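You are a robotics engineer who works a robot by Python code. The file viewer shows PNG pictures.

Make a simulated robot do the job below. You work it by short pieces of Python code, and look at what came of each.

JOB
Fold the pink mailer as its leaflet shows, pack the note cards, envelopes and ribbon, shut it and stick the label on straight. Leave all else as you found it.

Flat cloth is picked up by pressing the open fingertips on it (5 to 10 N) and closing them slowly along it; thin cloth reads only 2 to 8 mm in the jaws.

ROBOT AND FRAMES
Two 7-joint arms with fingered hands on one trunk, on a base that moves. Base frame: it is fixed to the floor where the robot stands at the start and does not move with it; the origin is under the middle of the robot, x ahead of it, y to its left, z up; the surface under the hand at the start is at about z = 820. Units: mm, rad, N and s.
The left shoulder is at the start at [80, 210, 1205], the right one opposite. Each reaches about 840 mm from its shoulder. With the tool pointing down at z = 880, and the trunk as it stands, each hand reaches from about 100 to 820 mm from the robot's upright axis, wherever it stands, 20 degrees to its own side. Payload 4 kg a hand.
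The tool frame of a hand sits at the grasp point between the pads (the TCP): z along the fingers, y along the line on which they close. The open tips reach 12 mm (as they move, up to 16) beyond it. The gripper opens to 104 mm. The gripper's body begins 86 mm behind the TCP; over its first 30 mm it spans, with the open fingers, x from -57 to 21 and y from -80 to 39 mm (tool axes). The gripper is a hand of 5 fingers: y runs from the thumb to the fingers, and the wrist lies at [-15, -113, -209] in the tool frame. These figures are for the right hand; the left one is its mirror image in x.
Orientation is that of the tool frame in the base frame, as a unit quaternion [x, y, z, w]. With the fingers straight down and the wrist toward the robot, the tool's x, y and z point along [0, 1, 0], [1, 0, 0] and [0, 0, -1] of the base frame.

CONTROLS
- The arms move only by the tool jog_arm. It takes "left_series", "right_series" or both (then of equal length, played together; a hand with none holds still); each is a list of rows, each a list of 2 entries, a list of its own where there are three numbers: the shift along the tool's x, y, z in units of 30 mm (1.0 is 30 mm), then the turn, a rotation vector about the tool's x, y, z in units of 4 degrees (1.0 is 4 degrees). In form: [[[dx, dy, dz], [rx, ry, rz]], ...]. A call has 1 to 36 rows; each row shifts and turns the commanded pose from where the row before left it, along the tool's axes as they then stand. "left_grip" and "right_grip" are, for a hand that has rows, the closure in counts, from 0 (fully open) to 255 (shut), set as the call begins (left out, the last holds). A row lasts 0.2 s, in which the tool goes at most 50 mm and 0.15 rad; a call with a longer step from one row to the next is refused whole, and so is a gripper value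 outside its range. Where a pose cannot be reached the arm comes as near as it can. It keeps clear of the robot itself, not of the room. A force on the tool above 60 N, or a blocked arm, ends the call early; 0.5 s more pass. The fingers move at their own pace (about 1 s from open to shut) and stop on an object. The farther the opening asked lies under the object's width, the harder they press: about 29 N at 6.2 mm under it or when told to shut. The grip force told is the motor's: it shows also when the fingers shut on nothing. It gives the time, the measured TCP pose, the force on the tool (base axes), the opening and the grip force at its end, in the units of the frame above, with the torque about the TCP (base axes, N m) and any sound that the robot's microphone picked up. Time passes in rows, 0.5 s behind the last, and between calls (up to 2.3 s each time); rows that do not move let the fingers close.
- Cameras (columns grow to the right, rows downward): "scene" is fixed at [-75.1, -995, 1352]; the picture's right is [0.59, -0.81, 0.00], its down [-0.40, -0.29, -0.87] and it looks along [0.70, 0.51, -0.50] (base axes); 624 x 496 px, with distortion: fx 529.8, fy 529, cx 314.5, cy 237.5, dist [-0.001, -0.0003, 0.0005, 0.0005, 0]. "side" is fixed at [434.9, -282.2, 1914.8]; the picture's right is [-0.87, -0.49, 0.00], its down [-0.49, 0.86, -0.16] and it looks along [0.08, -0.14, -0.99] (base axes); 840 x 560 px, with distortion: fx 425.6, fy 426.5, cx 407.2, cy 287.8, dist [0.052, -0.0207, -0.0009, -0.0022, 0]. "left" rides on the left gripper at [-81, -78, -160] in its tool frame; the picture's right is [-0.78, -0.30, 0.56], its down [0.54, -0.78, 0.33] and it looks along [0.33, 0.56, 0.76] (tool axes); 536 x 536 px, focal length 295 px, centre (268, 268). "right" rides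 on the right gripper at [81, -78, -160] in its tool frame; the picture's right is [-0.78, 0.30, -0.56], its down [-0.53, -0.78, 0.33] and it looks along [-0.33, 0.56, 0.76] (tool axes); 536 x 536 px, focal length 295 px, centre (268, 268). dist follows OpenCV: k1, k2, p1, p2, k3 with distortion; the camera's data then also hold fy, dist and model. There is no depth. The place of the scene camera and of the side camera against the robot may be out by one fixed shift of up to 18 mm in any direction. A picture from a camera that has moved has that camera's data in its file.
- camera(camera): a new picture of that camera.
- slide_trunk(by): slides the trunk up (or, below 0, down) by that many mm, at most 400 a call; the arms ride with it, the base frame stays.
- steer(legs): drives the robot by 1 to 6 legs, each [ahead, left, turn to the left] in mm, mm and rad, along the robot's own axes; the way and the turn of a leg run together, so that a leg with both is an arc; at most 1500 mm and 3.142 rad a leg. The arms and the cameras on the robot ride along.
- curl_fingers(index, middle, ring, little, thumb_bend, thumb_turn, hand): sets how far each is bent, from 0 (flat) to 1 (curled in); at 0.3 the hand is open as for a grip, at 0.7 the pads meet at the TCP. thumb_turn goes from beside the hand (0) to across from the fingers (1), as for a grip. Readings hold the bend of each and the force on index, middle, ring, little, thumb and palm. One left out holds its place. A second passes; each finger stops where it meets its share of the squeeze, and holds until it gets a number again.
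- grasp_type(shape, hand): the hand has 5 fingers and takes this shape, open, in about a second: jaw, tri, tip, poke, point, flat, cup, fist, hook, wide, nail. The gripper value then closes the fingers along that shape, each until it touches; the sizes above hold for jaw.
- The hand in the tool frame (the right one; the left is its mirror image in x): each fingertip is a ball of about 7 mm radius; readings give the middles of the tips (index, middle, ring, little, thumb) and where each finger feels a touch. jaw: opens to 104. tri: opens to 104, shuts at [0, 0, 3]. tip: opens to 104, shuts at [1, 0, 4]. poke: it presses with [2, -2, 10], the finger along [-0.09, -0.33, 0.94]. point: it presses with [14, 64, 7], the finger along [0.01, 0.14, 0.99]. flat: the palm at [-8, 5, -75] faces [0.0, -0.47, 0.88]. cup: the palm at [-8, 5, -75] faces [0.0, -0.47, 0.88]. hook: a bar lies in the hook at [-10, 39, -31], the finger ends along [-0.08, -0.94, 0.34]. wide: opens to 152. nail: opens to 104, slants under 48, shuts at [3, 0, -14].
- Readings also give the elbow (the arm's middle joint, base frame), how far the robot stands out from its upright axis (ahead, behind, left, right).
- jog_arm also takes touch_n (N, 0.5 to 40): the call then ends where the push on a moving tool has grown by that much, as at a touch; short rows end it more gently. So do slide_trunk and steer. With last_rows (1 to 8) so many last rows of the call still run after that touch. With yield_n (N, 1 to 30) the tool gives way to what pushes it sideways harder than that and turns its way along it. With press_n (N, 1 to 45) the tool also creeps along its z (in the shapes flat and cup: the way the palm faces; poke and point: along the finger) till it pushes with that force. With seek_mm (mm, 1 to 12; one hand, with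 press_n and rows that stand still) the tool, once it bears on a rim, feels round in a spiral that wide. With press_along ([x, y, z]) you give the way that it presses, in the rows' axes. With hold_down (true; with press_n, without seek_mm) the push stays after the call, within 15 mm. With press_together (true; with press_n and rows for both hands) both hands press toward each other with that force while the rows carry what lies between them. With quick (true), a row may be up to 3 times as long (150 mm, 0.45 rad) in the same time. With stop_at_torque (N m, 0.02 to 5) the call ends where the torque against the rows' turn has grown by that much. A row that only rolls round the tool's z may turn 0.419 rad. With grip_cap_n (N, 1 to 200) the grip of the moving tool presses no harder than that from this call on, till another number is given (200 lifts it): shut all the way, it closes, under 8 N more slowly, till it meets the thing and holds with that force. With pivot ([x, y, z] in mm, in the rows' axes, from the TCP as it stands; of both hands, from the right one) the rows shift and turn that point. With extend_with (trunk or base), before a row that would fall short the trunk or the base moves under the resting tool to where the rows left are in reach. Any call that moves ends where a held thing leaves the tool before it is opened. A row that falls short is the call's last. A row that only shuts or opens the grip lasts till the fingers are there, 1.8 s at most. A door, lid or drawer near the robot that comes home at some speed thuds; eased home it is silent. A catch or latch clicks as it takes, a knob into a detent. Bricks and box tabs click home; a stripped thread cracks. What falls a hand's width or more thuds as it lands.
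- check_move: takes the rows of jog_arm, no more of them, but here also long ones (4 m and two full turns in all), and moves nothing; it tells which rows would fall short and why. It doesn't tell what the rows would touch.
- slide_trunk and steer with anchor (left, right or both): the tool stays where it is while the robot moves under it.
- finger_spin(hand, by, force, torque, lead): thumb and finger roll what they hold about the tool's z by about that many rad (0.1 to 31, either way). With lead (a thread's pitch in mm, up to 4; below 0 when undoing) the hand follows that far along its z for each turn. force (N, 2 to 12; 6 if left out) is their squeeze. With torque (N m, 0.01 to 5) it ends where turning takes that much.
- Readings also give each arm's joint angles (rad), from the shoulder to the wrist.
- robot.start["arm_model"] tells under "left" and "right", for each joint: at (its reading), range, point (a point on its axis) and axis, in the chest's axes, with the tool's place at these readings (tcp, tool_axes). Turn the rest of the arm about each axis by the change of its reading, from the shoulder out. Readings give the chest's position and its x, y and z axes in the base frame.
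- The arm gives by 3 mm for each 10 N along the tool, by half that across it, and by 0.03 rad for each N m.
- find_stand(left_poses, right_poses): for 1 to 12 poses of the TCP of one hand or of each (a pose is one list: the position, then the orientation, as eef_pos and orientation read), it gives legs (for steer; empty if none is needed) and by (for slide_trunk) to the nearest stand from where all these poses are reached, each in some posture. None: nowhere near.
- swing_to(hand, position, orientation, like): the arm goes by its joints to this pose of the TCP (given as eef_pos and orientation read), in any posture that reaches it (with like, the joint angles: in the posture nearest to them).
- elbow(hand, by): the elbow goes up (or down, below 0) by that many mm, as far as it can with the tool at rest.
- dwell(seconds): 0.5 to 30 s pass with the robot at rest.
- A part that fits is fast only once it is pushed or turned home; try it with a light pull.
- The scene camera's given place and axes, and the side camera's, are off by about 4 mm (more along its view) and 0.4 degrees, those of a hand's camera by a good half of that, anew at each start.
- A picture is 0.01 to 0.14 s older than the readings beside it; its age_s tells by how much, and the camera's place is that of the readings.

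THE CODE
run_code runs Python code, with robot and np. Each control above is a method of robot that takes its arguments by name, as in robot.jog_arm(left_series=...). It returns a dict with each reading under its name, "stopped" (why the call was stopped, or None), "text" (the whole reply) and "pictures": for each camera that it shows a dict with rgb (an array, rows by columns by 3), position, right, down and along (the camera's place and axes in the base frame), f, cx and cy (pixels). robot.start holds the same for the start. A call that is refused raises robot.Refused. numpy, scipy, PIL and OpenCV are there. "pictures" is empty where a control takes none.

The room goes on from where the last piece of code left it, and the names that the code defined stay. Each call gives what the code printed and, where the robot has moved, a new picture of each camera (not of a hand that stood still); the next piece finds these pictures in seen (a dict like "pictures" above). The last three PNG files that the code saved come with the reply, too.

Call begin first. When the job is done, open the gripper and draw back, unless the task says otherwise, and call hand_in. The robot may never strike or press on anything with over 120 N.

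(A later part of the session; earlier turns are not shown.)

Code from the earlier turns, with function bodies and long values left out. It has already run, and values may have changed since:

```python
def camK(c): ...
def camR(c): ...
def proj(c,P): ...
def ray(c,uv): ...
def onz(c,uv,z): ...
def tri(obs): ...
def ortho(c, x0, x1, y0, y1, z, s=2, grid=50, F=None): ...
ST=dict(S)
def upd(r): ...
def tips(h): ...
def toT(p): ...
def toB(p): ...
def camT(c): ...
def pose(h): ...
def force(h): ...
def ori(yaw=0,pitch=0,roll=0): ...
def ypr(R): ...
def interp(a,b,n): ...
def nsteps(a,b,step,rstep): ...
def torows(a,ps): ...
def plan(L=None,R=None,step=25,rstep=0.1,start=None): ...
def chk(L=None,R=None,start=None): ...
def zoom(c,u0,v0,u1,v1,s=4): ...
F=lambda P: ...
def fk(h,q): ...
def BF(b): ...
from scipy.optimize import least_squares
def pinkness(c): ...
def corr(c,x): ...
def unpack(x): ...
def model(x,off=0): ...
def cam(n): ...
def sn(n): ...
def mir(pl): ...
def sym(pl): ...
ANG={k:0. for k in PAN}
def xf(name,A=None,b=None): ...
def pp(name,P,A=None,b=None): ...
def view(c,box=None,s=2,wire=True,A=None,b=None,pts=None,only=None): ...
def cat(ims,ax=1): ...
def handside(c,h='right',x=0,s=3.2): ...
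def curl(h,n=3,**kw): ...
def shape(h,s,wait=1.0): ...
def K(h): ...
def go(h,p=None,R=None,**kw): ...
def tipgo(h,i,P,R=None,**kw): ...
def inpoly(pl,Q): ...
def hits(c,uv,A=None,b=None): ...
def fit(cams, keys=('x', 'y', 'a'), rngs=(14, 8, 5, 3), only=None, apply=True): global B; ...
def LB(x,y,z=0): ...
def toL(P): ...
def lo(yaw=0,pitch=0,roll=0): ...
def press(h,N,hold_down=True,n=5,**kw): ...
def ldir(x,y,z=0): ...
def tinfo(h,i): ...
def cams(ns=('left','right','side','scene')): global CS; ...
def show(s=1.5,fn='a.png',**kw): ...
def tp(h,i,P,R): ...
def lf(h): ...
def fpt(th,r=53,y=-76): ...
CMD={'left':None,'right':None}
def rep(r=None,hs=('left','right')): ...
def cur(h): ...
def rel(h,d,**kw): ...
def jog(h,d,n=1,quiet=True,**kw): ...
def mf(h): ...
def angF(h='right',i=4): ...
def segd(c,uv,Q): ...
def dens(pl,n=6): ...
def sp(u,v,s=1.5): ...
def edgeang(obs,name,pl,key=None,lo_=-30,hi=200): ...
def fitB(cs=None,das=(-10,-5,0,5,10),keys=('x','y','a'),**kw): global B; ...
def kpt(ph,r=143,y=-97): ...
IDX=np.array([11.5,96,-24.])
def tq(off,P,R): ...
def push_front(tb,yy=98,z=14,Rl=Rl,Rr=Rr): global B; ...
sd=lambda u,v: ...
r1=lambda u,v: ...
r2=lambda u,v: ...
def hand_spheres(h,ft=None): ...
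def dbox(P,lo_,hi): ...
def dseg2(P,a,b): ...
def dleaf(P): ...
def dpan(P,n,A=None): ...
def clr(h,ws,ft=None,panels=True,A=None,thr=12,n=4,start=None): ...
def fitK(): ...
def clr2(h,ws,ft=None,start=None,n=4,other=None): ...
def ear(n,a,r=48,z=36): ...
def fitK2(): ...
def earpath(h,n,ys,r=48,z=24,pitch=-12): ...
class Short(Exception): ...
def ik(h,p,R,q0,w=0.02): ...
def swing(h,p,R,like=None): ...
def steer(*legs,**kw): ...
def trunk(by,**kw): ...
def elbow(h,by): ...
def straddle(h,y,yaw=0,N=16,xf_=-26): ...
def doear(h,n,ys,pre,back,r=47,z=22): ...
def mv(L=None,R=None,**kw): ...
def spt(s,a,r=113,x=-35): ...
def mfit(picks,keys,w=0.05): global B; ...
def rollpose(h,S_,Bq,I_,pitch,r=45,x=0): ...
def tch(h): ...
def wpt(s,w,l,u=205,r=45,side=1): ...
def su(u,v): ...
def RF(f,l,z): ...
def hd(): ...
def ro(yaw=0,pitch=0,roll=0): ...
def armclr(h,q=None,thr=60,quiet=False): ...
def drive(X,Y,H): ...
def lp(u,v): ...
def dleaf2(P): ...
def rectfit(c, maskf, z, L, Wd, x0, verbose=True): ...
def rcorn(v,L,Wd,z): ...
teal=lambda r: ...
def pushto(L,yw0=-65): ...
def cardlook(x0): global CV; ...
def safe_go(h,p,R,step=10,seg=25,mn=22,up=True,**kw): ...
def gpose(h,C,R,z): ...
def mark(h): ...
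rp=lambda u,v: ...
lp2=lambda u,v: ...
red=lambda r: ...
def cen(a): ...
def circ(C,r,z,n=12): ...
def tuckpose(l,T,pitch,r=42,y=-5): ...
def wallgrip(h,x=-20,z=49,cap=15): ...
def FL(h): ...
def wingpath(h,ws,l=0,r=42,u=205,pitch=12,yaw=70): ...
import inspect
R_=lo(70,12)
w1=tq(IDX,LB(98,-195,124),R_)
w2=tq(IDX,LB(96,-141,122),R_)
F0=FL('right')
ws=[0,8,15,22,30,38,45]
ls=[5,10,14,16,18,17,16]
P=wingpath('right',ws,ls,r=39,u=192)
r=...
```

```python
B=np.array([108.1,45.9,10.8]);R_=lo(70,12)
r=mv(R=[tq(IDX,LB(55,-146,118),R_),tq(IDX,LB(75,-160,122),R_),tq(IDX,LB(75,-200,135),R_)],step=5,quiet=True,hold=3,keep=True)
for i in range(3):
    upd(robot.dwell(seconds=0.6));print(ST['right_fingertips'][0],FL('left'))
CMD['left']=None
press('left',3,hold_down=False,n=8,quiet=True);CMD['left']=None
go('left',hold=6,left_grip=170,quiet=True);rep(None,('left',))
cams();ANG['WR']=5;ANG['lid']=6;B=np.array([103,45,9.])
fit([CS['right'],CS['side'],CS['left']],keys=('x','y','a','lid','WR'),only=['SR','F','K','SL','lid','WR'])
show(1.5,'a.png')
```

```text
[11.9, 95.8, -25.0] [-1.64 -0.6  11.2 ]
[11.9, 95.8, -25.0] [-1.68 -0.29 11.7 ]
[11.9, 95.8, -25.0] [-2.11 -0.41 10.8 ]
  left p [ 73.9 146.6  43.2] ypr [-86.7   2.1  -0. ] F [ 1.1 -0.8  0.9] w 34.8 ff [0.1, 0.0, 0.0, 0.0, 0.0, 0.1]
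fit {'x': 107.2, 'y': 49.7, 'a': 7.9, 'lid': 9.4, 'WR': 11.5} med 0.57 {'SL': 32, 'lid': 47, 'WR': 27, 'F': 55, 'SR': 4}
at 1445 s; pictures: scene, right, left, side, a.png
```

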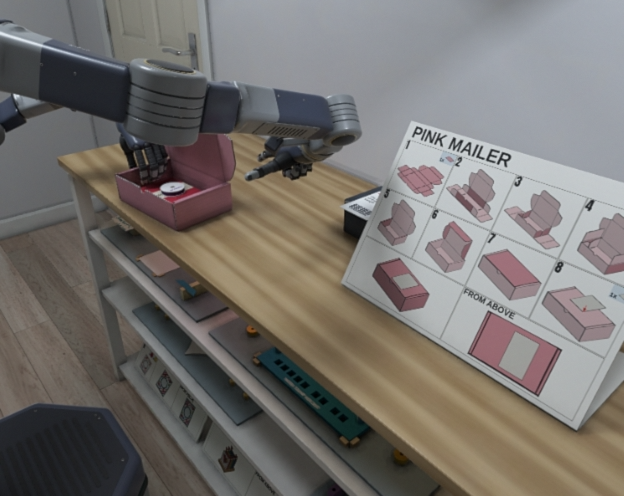

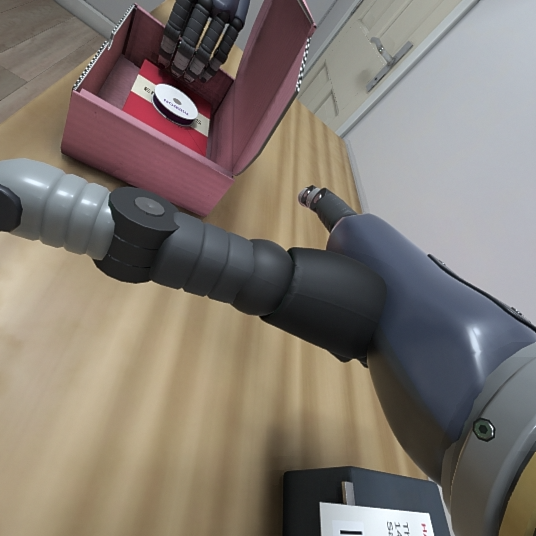

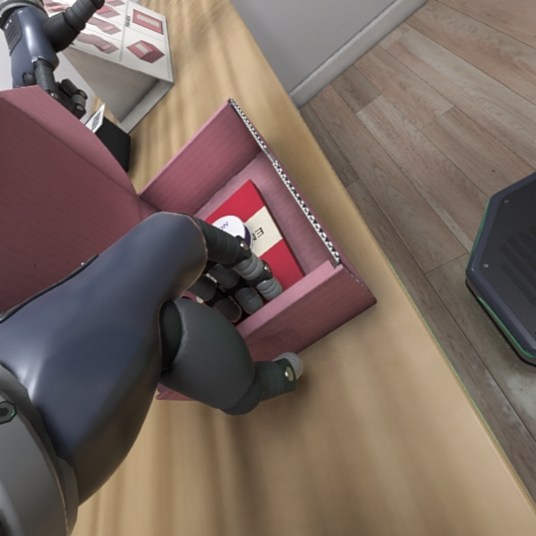

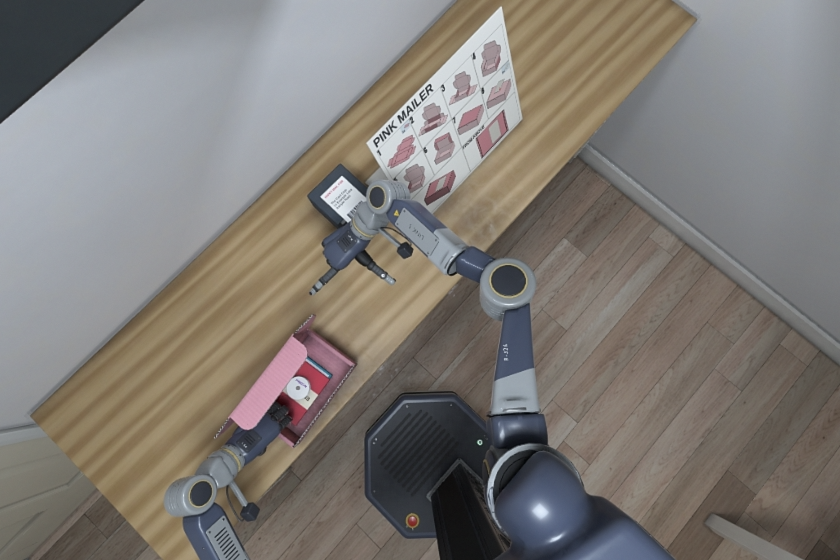

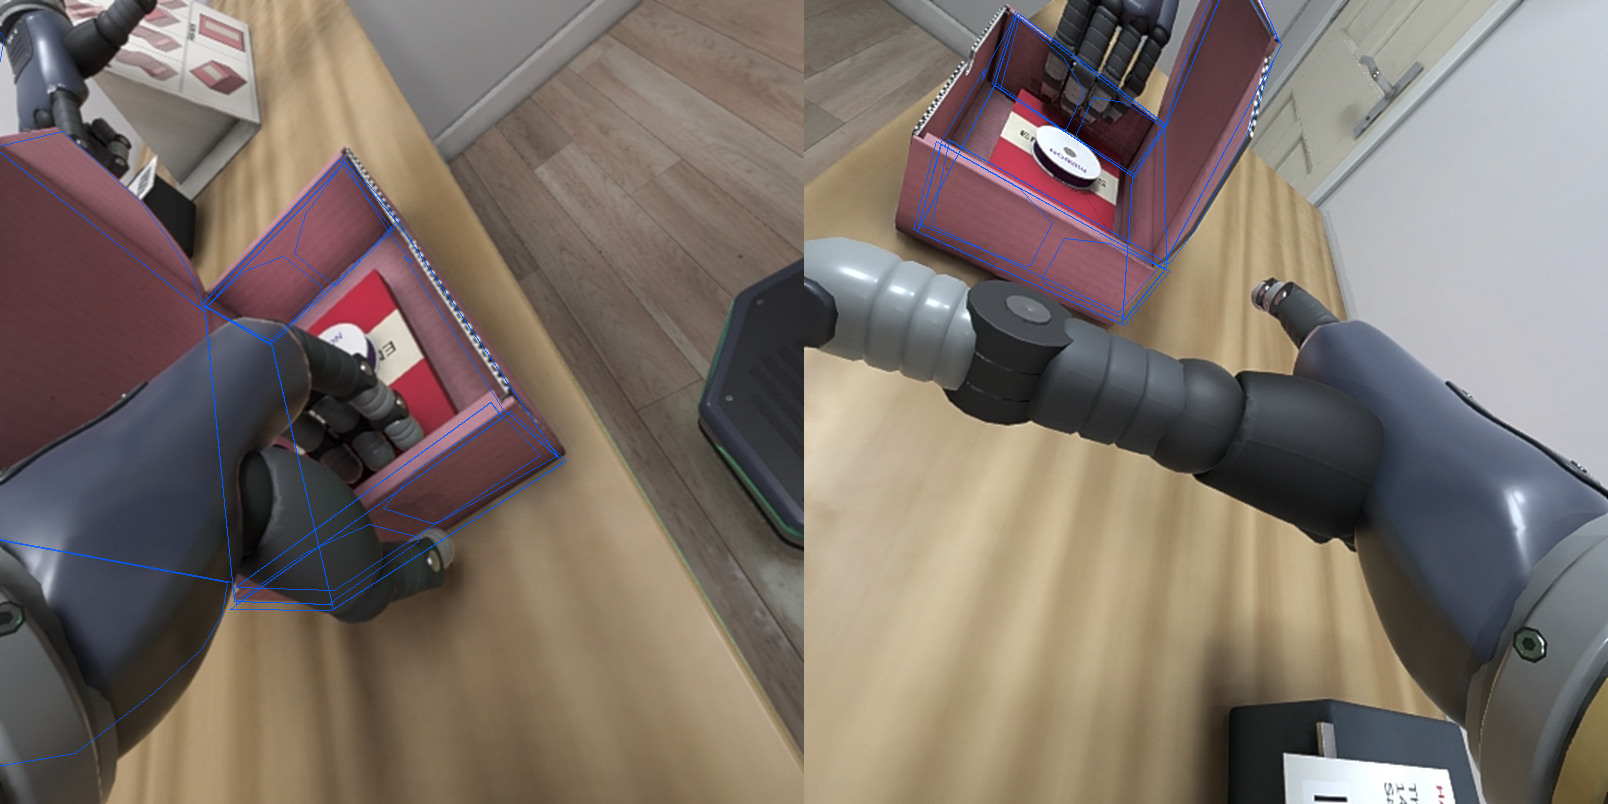

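```python
B=np.array([104,47,8.]);ANG.update(lid=10,WR=9,T=72)
p,R=cur('left');print(toL(p))
ws=[(p+[0,0,42],R),(LB(-70,108,95),lo(-85,2)),(LB(-85,60,105),lo(-40,8)),(LB(-70,10,110),lo(-10,12))]
clr('left',ws,start=cur('left'),thr=20)
q=ST['left_joint angles']
for w in ws:
    q,e=ik('left',*w,q);print(q.round(2),round(e,2))
r=mv(L=ws,step=12,quiet=True,hold=2);rep(r,('left',))
cams()
fit([CS['right'],CS['side'],CS['left']],keys=('x','y','a','lid','WR','WL'),only=['SR','F','K','SL','lid','WR','WL'])
show(1.5,'a.png')
```

```text
[-13.49 103.46  44.5 ]
  clr left {'stack': (17.4, 'f1', 0), 'lid': (6.3, 'palm', 0), 'FEL': (14.8, 'th', 0), 'KEL': (18.6, 'th', 0), 'SL': (8.1, 'th', 0), 'BL': (8.5, 'th', 0), 'IL': (15.6, 'th', 0), 'WL': (4.4, 'palm', 0), 'T': (7.5, 'palm', 0), 'F': (18.4, 'f0', 1)}
[ 0.76  0.66 -1.05  1.6   1.2  -1.56 -1.01] 0.0
[ 0.96  0.42 -1.12  1.91  0.99 -1.64 -0.84] 0.0
[ 0.82 -0.23 -1.08  2.22  0.07 -1.36 -0.37] 0.0
[ 1.   -0.55 -1.54  2.04 -0.81 -1.12  0.26] 0.0
  left p [ 33.2  46.9 109. ] ypr [-1.8 12.1 -0.1] F [-0.6 -1.3  0.3] w 34.8 ff [0.0, 0.1, 0.0, 0.0, 0.0, 0.0]
fit {'x': 98.5, 'y': 43.6, 'a': 7.5, 'lid': 5.7, 'WR': 8.3, 'WL': 1.9} med 0.57 {'SR': 27, 'F': 27, 'SL': 34, 'lid': 45, 'WR': 66, 'WL': 36}
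at 1451 s; pictures: scene, left, side, a.png
```

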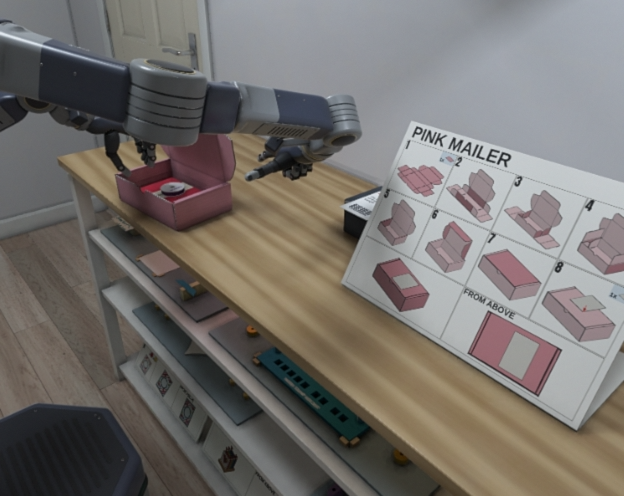

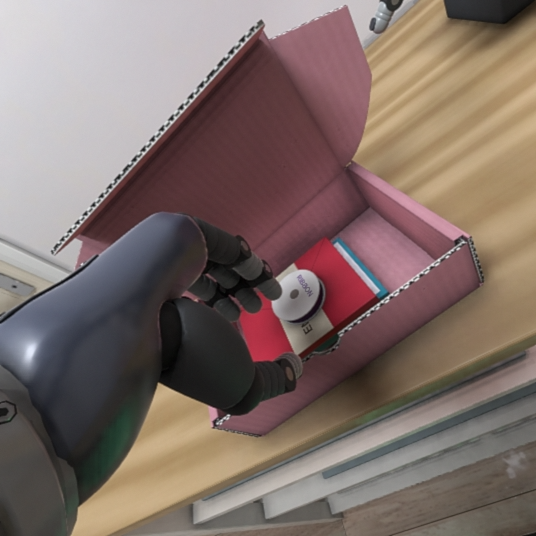

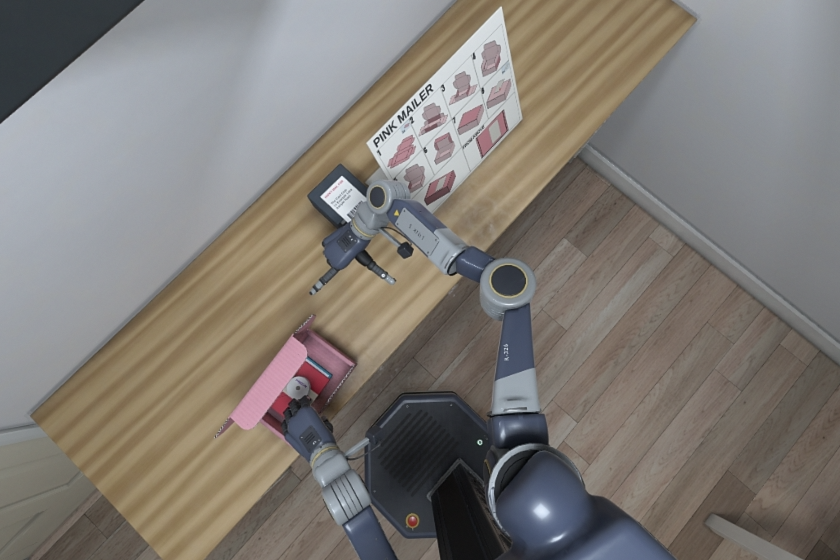

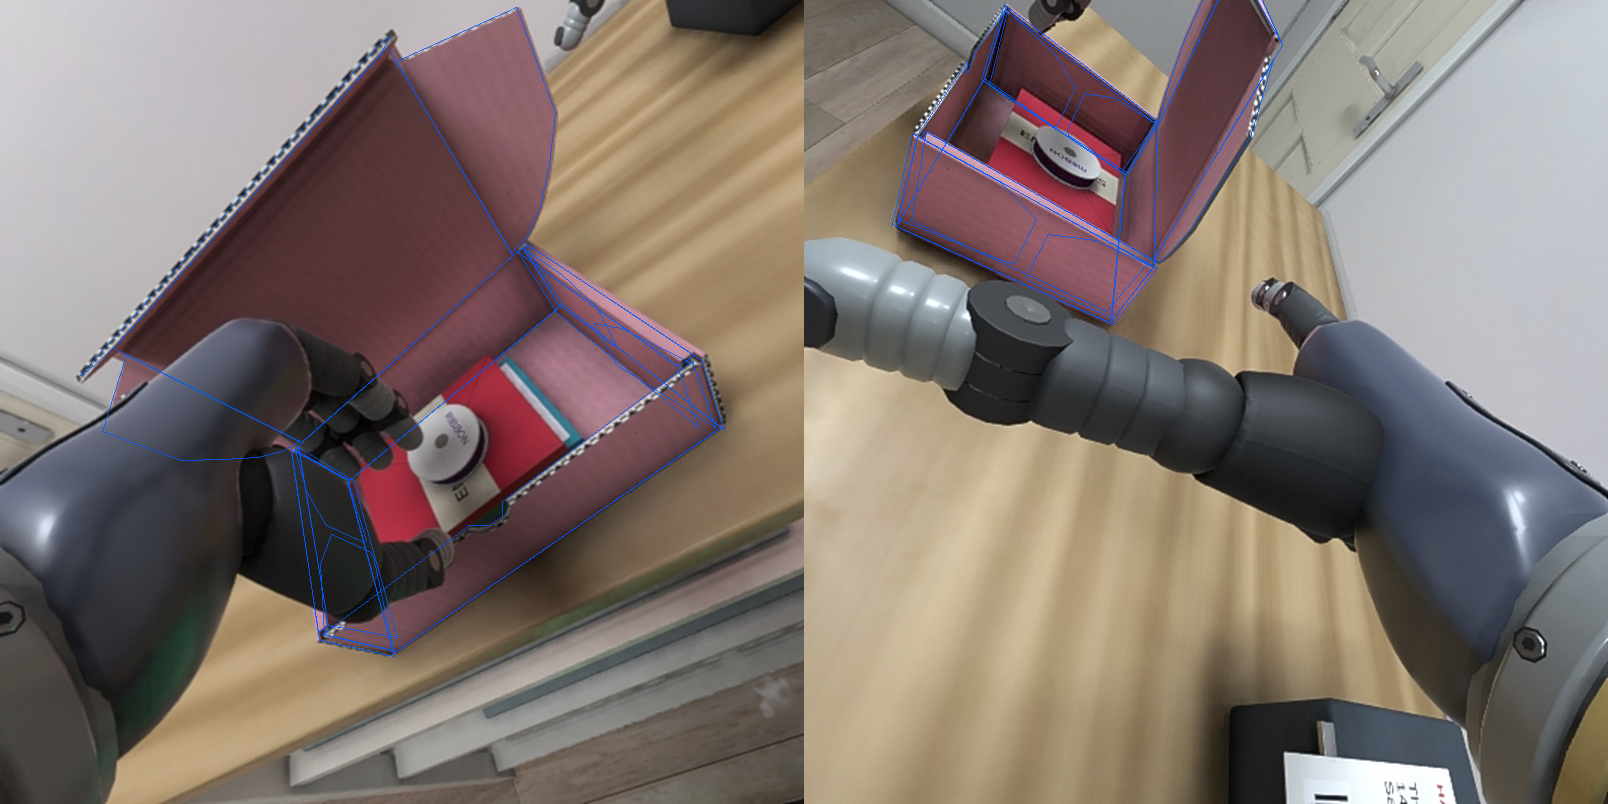

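```python
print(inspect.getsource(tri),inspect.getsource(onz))
c1=onz(CS['left'],(294,294),42) if True else None
print(toL(c1),toL(onz(CS['right'],(177.3,101.3),42)))
print([toL(onz(CS['left'],np.array(u)/1.5,42)).round(0) for u in[(455,405),(487,430),(430,480),(410,455)]])
print([toL(onz(CS['left'],np.array(u)/1.5,24)).round(0) for u in[(487,358),(563,446),(372,540)]])
go('left',hold=7,left_grip=245,grip_cap_n=20,quiet=True);print(ST['left_fingertips'])
for x in(0,10,20):
  for pt in(2,10):
    print(x,pt,end='');clr('left',(LB(x,0,53),lo(-10,pt)),A={'lid':8},thr=22)
```

```text
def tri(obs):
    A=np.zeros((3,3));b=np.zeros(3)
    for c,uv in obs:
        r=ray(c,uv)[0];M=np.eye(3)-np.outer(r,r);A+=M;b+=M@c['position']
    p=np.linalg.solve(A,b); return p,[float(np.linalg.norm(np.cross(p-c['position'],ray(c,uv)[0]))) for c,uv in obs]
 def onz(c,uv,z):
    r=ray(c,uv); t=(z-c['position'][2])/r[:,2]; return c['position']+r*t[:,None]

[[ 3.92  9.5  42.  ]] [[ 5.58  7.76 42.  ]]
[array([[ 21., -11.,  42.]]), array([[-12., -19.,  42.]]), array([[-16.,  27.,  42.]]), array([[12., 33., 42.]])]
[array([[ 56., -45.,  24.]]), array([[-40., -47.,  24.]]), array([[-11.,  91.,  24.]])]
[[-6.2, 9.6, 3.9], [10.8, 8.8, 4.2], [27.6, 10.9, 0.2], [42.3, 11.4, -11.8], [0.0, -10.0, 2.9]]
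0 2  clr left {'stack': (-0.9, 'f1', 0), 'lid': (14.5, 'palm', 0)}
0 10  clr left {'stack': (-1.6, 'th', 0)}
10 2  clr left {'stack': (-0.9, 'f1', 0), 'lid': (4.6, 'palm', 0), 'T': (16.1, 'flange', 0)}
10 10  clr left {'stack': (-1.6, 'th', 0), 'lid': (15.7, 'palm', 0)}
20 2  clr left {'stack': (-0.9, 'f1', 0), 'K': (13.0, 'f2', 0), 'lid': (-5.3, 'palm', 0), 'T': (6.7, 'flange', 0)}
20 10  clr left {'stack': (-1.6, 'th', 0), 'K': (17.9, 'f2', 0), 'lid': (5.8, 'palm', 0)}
at 1453 s; pictures: scene, left, side
```

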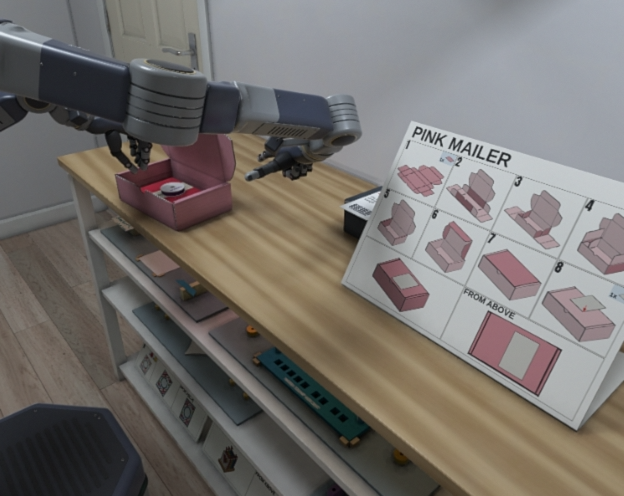

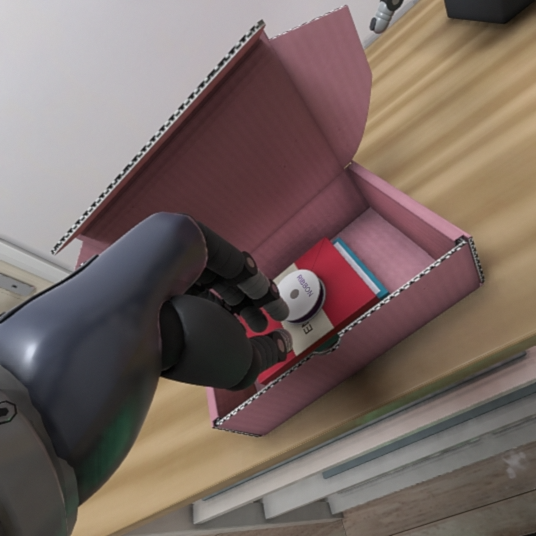

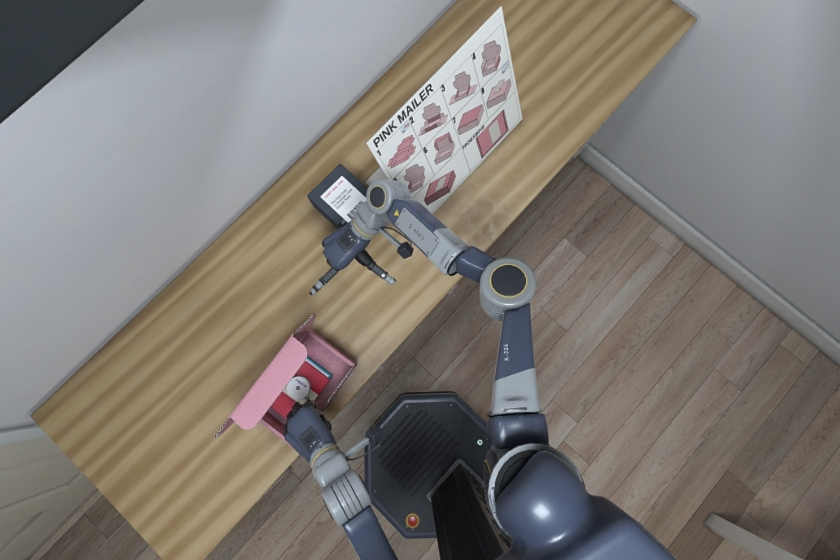

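```python
ws=[(LB(-25,5,85),lo(-10,10)),(LB(4,5,66),lo(-10,4)),(LB(6,5,60),lo(-10,2))]
clr('left',ws,start=cur('left'),thr=15)
r=mv(L=ws,step=8,quiet=True,touch_n=3);print(r['stopped'])
r=jog('left',[0,0,-14],10,touch_n=3);print(r['stopped']);CMD['left']=None
press('left',22,n=10,quiet=True);rep(None,('left',));print(toL(tips('left')).round(0).tolist());CMD['left']=None
p,R=cur('right');print(toL(p))
go('right',LB(45,-275,135),lo(70,20),step=10,quiet=True)
shape('right','tip');go('right',hold=8,right_grip=255,grip_cap_n=15,quiet=True);print(ST['right_fingertips'])
for yw,pt in((85,45),(85,35),(75,45)):
    q=ST['right_joint angles']
    for P_ in((95,-200,125),(90,-141,122),(26,-103,116)):
        q,e=ik('right',LB(*P_),lo(yw,pt),q);print(yw,pt,q.round(2),round(e,2),armclr('right',q,quiet=True,thr=70))
```

```text
clr left {'stack': (6.1, 'f1', 2), 'lid': (10.8, 'palm', 2)}
None
  left p [102.   46.2  52.7] ypr [-2.2  2.2 -0.4] F [ 0.7 -0.1  2.3] w 2.6 ff [0.0, 0.0, 0.1, 0.0, 2.0, 0.0]
  STOPPED: stopped in row 8 (left hand): the force on the tool changed by as much as was asked; the c
stopped in row 8 (left hand): the force on the tool changed by as much as was asked; the commanded pose now lies on the row's line, as far along as the tool got
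  left p [102.4  46.5  51.2] ypr [-2.1  2.4 -0.7] F [-3.1  0.5 23.6] w 3.0 ff [0.0, 0.0, 0.0, 0.0, 23.2, 0.0]
[[13.0, -5.0, 48.0], [15.0, 12.0, 47.0], [20.0, 28.0, 51.0], [22.0, 42.0, 63.0], [-4.0, 3.0, 48.0]]
[  81.95 -282.68   91.56]
[[1.5, 3.3, 3.7], [-8.9, -3.9, -47.5], [-25.6, -8.3, -55.7], [-35.5, -8.4, -62.5], [-3.7, -6.0, 3.7]]
85 45 [ 0.39  1.18 -1.29  0.03 -0.58  1.86  1.12] 1.14 {'label': (69, 'wrist'), 'leaf': (19, 'wrist')}
85 45 [ 0.44  1.12 -1.3   0.31 -0.59  1.67  1.2 ] 0.0 {'label': (61, 'wrist'), 'leaf': (66, 'wrist')}
85 45 [ 0.76  0.96 -1.41  0.9  -0.68  1.42  1.34] 0.0 {'WR': (63, 'j7')}
85 35 [ 0.43  1.24 -1.5   0.17 -0.53  1.74  1.17] 0.0 {'leaf': (33, 'wrist')}
85 35 [ 0.53  1.19 -1.52  0.53 -0.55  1.5   1.29] 0.0 {}
85 35 [ 0.79  1.12 -1.62  1.03 -0.62  1.25  1.39] 0.0 {'WR': (53, 'j7')}
75 45 [ 0.61  1.13 -1.44  0.41 -0.45  1.57  1.21] 0.0 {'leaf': (30, 'wrist')}
75 45 [ 0.67  1.07 -1.47  0.68 -0.48  1.36  1.27] 0.0 {}
75 45 [ 0.93  0.98 -1.61  1.11 -0.56  1.15  1.33] 0.0 {}
at 1472 s; pictures: scene, right, left, side
```

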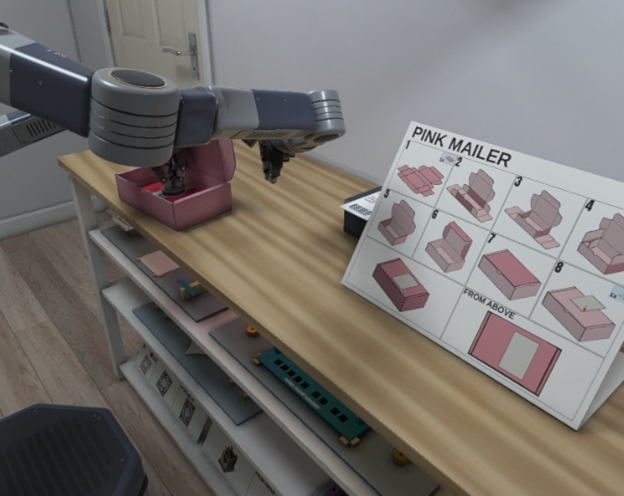

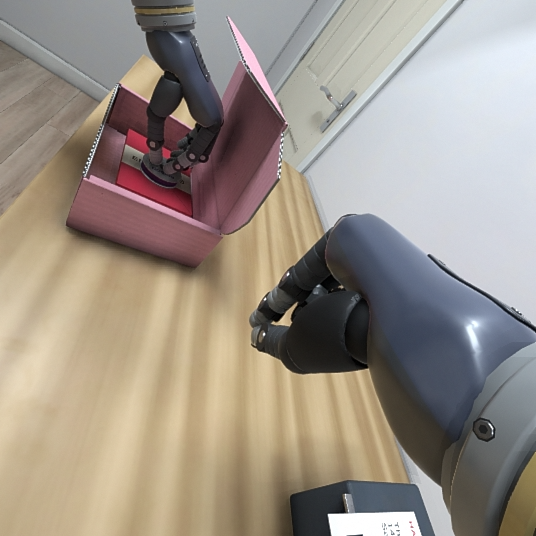

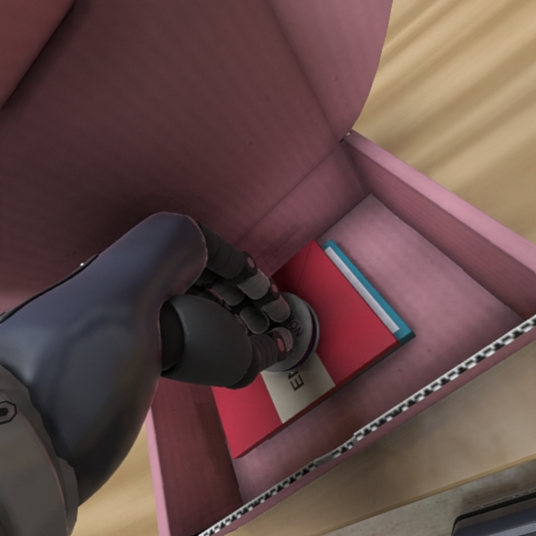

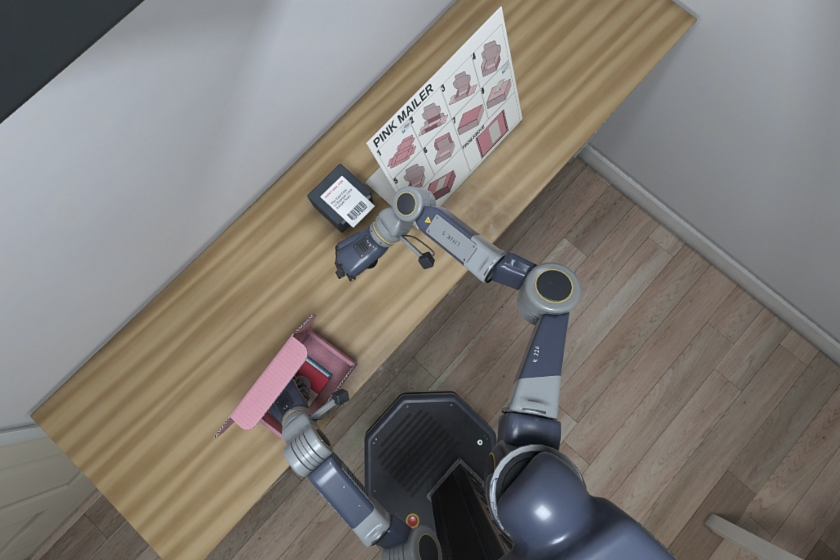

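```python
TI=np.array([1.5,3.3,3.7])
def wpath(h,ws,ls,r=40,u=196,yaw=75,pitch=40):
    s='L' if h=='left' else 'R';sg=1 if h=='left' else -1
    return [tq(TI*[-sg,1,1],wpt(s,w,l,u,r,-1),lo(-yaw*sg,pitch)) for w,l in zip(ws,ls)]
R_=lo(75,40)
pre=[tq(TI,LB(50,-205,135),R_),tq(TI,LB(92,-178,128),R_),tq(TI,LB(92,-143,127),R_)]
clr('right',pre,start=cur('right'),thr=25)
q=ST['right_joint angles']
for w in pre:
    q,e=ik('right',*w,q);print(q.round(2),round(e,2),armclr('right',q,quiet=True,thr=70))
ws=[0,8,16,24,32,41,50];ls=[6,9,12,14,15,15,15]
P=wpath('right',ws,ls)
for w,l,p in zip(ws,ls,P):
    print(w,toL(p[0]+p[1]@TI).round(0),end=' ');clr('right',p,A={'WR':w,'lid':l},thr=14)
r=mv(R=pre,step=10,quiet=True,touch_n=3);print(r['stopped']);go('right',hold=3,quiet=True);F0=FL('right');print(F0)
if not r['stopped']:
  for w,p in zip(ws,P):
    r=go('right',*p,step=4,quiet=True,hold=3,keep=True)
    print(w,toL(tips('right')[0]).round(0),FL('right')-F0,FL('left'),r['stopped'])
    if r['stopped'] or np.linalg.norm(FL('right')-F0)>7: break
cams();ANG['WR']=45;ANG['lid']=14
show(1.5,'a.png')
```

```text
clr right {'WR': (20.0, 'f0', 2)}
[ 0.88  1.14 -1.54  0.81 -0.54  1.42  1.33] 0.0 {'leaf': (68, 'wrist')}
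[ 0.69  1.15 -1.5   0.62 -0.5   1.42  1.3 ] 0.0 {'leaf': (57, 'wrist')}
[ 0.69  1.13 -1.51  0.74 -0.51  1.31  1.33] 0.0 {}
0 [  74. -142.  126.]   clr right {'WR': (-4.6, 'f0', 0)}
8 [  65. -142.  125.]   clr right {'WR': (-1.2, 'f0', 0)}
16 [  57. -142.  124.]   clr right {'WR': (-0.0, 'f0', 0)}
24 [  49. -142.  122.]   clr right {'WR': (-0.0, 'f0', 0)}
32 [  43. -140.  120.]   clr right {'WR': (0.0, 'f0', 0)}
41 [  37. -137.  118.]   clr right {'WR': (-0.0, 'f0', 0)}
50 [  32. -134.  117.]   clr right {'WR': (-0.0, 'f0', 0)}
None
[ 0.04  0.3  -0.1 ]
0 [  69. -146.  123.] [ 0.34 -0.45  0.1 ] [ 0.15  0.38 23.  ] None
8 [  60. -149.  122.] [ 1.32 -0.68  0.1 ] [ 0.3   0.77 23.  ] None
16 [  53. -149.  121.] [ 1.74 -0.53  0.2 ] [ 0.67  0.52 21.9 ] None
24 [  45. -149.  118.] [ 2.03 -0.67 -0.1 ] [-0.21  0.73 23.2 ] None
32 [  41. -147.  118.] [ 2.35 -1.32  0.5 ] [-0.13  0.52 21.7 ] None
41 [  34. -145.  116.] [ 2.63 -1.46  0.5 ] [-0.57  0.28 22.1 ] None
50 [  28. -142.  113.] [ 3.   -1.71  0.9 ] [-0.47  0.26 21.6 ] None
at 1494 s; pictures: scene, right, side, a.png
```

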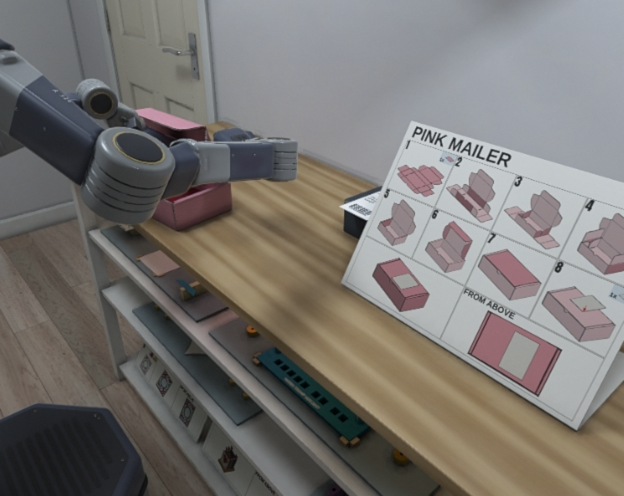

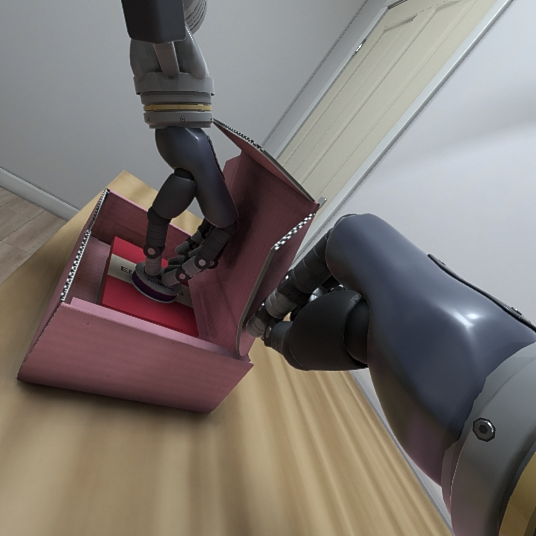

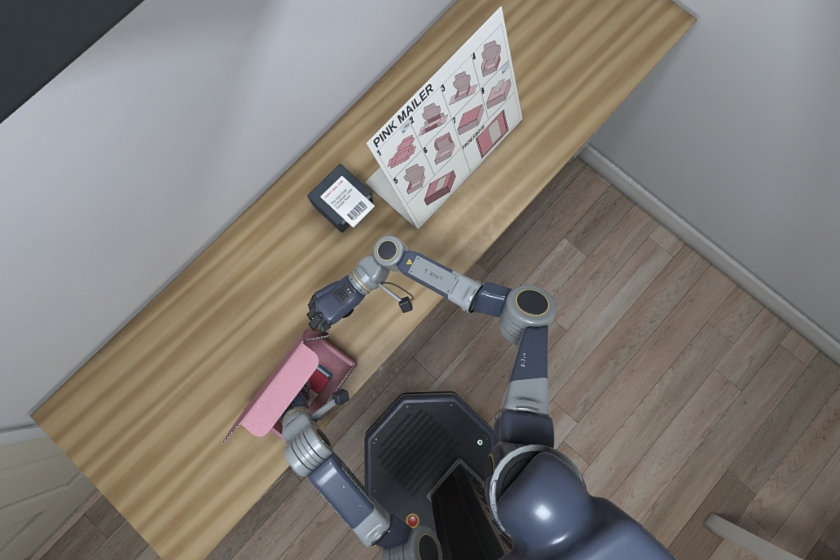

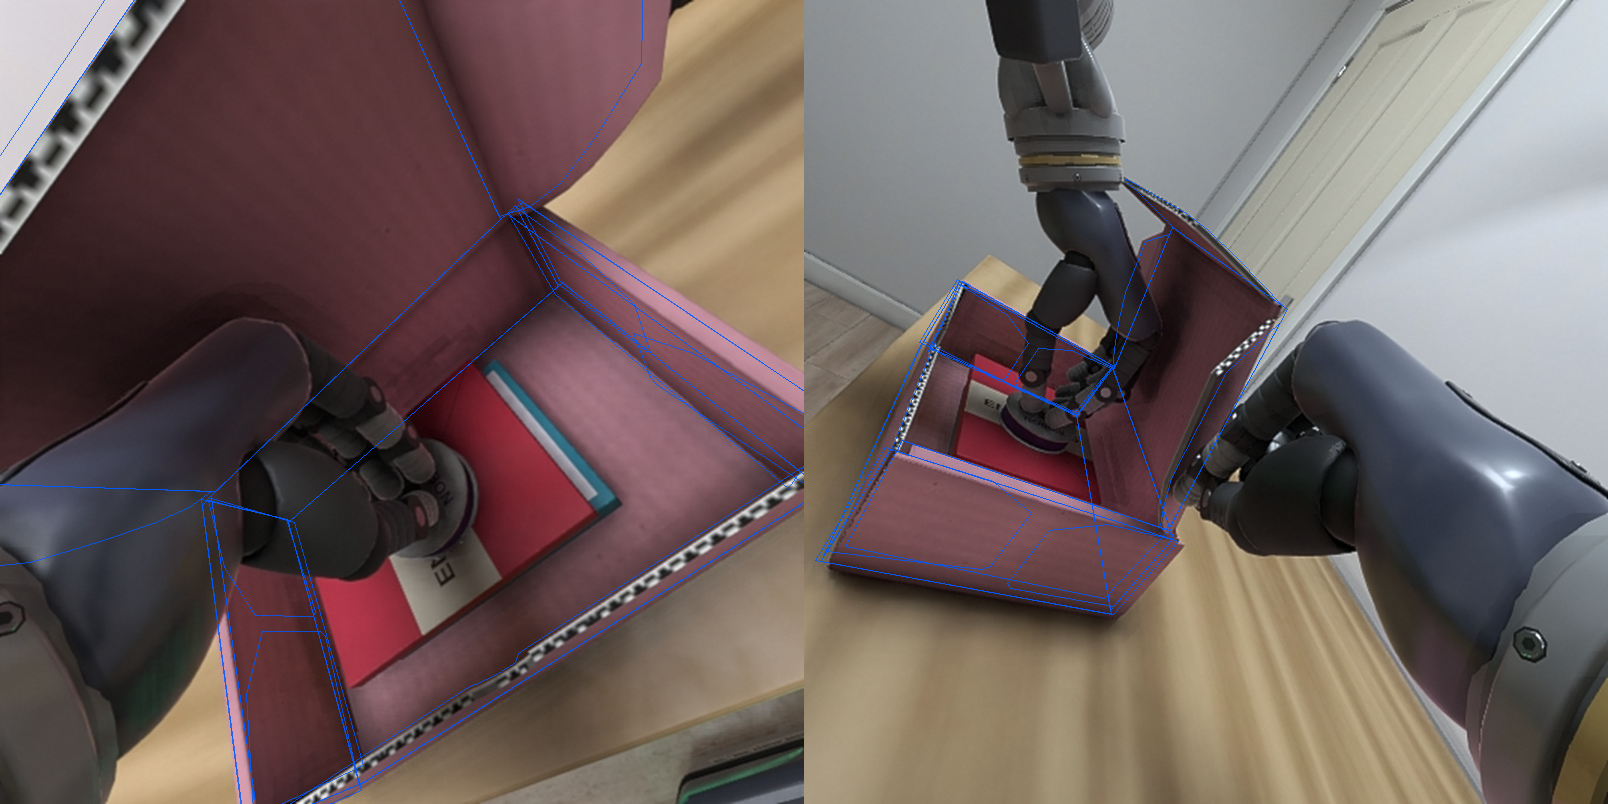

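```python
print(ST['right_fingertips'],toL(tips('right')).round(0).tolist(),ST['right_finger forces'],toL(pose('right')[0]),toL(CMD['right'][0]))
fit([CS['right'],CS['side'],CS['left']],keys=('x','y','a','lid','WR'),only=['SR','F','K','SL','lid','WR','WL'])
cat([view(CS['right'],(180,170,360,390),s=4),view(CS['side'],(260,290,380,410),s=7)]).save('a.png')
```

```text
[[3.2, -2.5, 1.9], [-8.7, -3.6, -47.2], [-25.6, -8.3, -55.7], [-36.0, -8.1, -62.5], [-7.7, -0.4, 1.0]] [[28.0, -142.0, 113.0], [31.0, -176.0, 151.0], [45.0, -189.0, 154.0], [54.0, -195.0, 160.0], [39.0, -143.0, 116.0]] [0.0, 0.1, 0.0, 0.1, 0.1, 0.0] [  31.62 -141.67  116.5 ] [  32.17 -139.05  117.63]
fit {'x': 99.6, 'y': 38.8, 'a': 7.8, 'lid': 13.7, 'WR': 64.8} med 0.59 {'SR': 39, 'K': 41, 'SL': 10, 'lid': 71, 'WR': 34, 'WL': 17, 'F': 21}
at 1494 s; pictures: a.png
```

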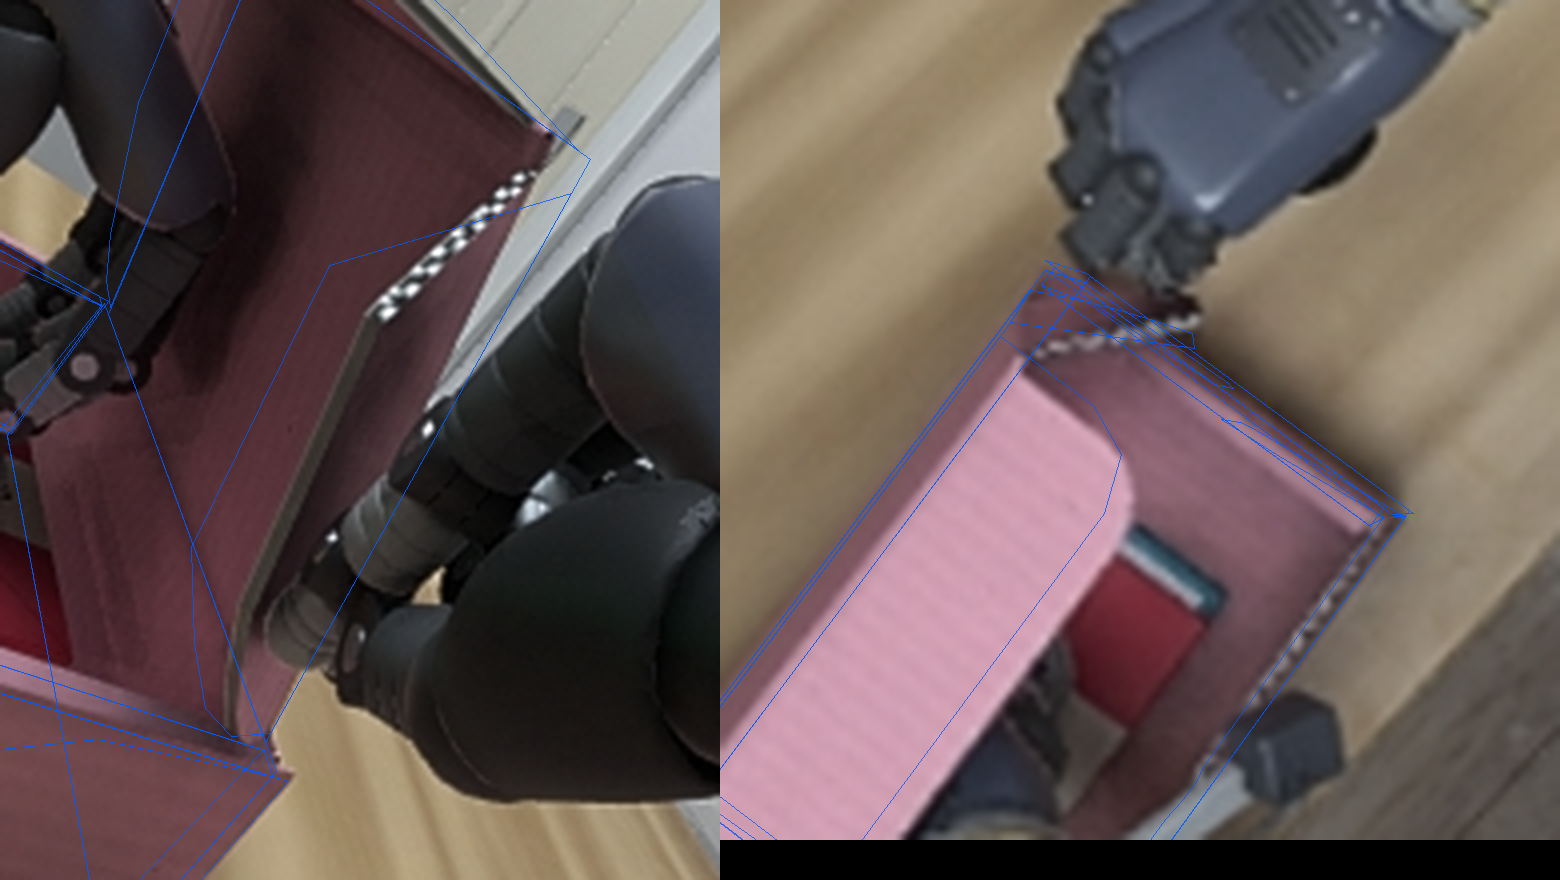

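```python
B=np.array([98.5,43.6,7.5])
def cu(box,s,u,v,ox=0): return (box[0]+(u-ox)/s,box[1]+v/s)
b1=(180,170);b2=(260,290)
def pfit(obs,keys,apply=True):
    global B
    def unp(v):
        bb=np.array(B,float);AA=dict(ANG)
        for k,z in zip(keys,v):
            if k in('x','y','a'): bb['xya'.index(k)]=z
            else: AA[k]=z
        return AA,bb
    v0=np.array([B['xya'.index(k)] if k in('x','y','a') else ANG[k] for k in keys],float)
    def res(v):
        AA,bb=unp(v);o=[]
        for c,n,P_,uv in obs:
            Q=pp(n,[P_],AA,bb);o.append((proj(c,Q)[0]-uv)*np.linalg.norm(Q[0]-c['position'])/c['f'])
        return np.r_[np.concatenate(o),(v-v0)*0.02]
    s=least_squares(res,v0);print('pfit',dict(zip(keys,s.x.round(1).tolist())),s.fun[:-len(keys)].round(1))
    if apply: AA,B=unp(s.x);ANG.update(AA)
cR,cS=CS['right'],CS['side']
pfit([(cR,'WR',(250,-156.5),cu(b1,4,375,315)),(cR,'WR',(269,-101.7),cu(b1,4,535,172)),(cR,'WR',(197.5,-156.5),cu(b1,4,243,600)),(cR,'lid',(275.8,-101.7),cu(b1,4,548,132)),(cR,'lid',(135.4,-101.7),cu(b1,4,265,745)),
 (cS,'WR',(250,-156.5),cu(b2,7,1197,320,720)),(cS,'WR',(269,-101.7),cu(b2,7,1030,355,720))],('lid','WR','y'),apply=False)
```

```text
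pfit {'lid': 16.3, 'WR': 46.2, 'y': 42.8} [-0.9 -0.3 -0.9 -0.  -1.   0.3 -0.1  0.8 -1.9 -3.8  2.9 -1.9 -2.1 -2.2]
at 1494 s; pictures: none, as the robot has not moved
```

```python
TI=np.array([3.2,-2.5,1.9])
seq=[(53,16,46,195),(62,15,43,198),(72,14,41,200),(82,13,40,201),(92,12,40,202)]
for w,l,r_,u in seq:
    p=wpath('right',[w],[l],r=r_,u=u)[0]
    r=go('right',*p,step=4,quiet=True,hold=3,keep=True)
    print(w,toL(p[0]+p[1]@TI).round(0),toL(tips('right')[0]).round(0),FL('right')-F0,FL('left'),r['stopped'])
    if r['stopped'] or np.linalg.norm(FL('right')-F0)>8: break
cams();ANG['WR']=90;ANG['lid']=12
cat([view(CS['right'],(120,150,360,410),s=3.2),view(CS['side'],(260,290,380,410),s=7)]).save('a.png')
```

```text
53 [  25. -136.  113.] [  26. -138.  113.] [ 1.35 -2.    0.9 ] [-0.18  0.93 22.9 ] None
62 [  23. -129.  117.] [  23. -131.  115.] [ 1.21 -2.28  0.1 ] [-0.02  0.61 20.5 ] None
72 [  21. -122.  119.] [  20. -125.  115.] [ 1.13 -2.17 -0.2 ] [ 0.28  0.57 21.1 ] None
82 [  20. -116.  120.] [  19. -119.  118.] [ 0.34 -3.58 -0.3 ] [ 0.41  0.85 21.5 ] None
92 [  19. -109.  122.] [  18. -113.  119.] [ 0.26 -4.88 -0.5 ] [-0.06  0.31 20.9 ] None
at 1505 s; pictures: scene, right, side, a.png
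```

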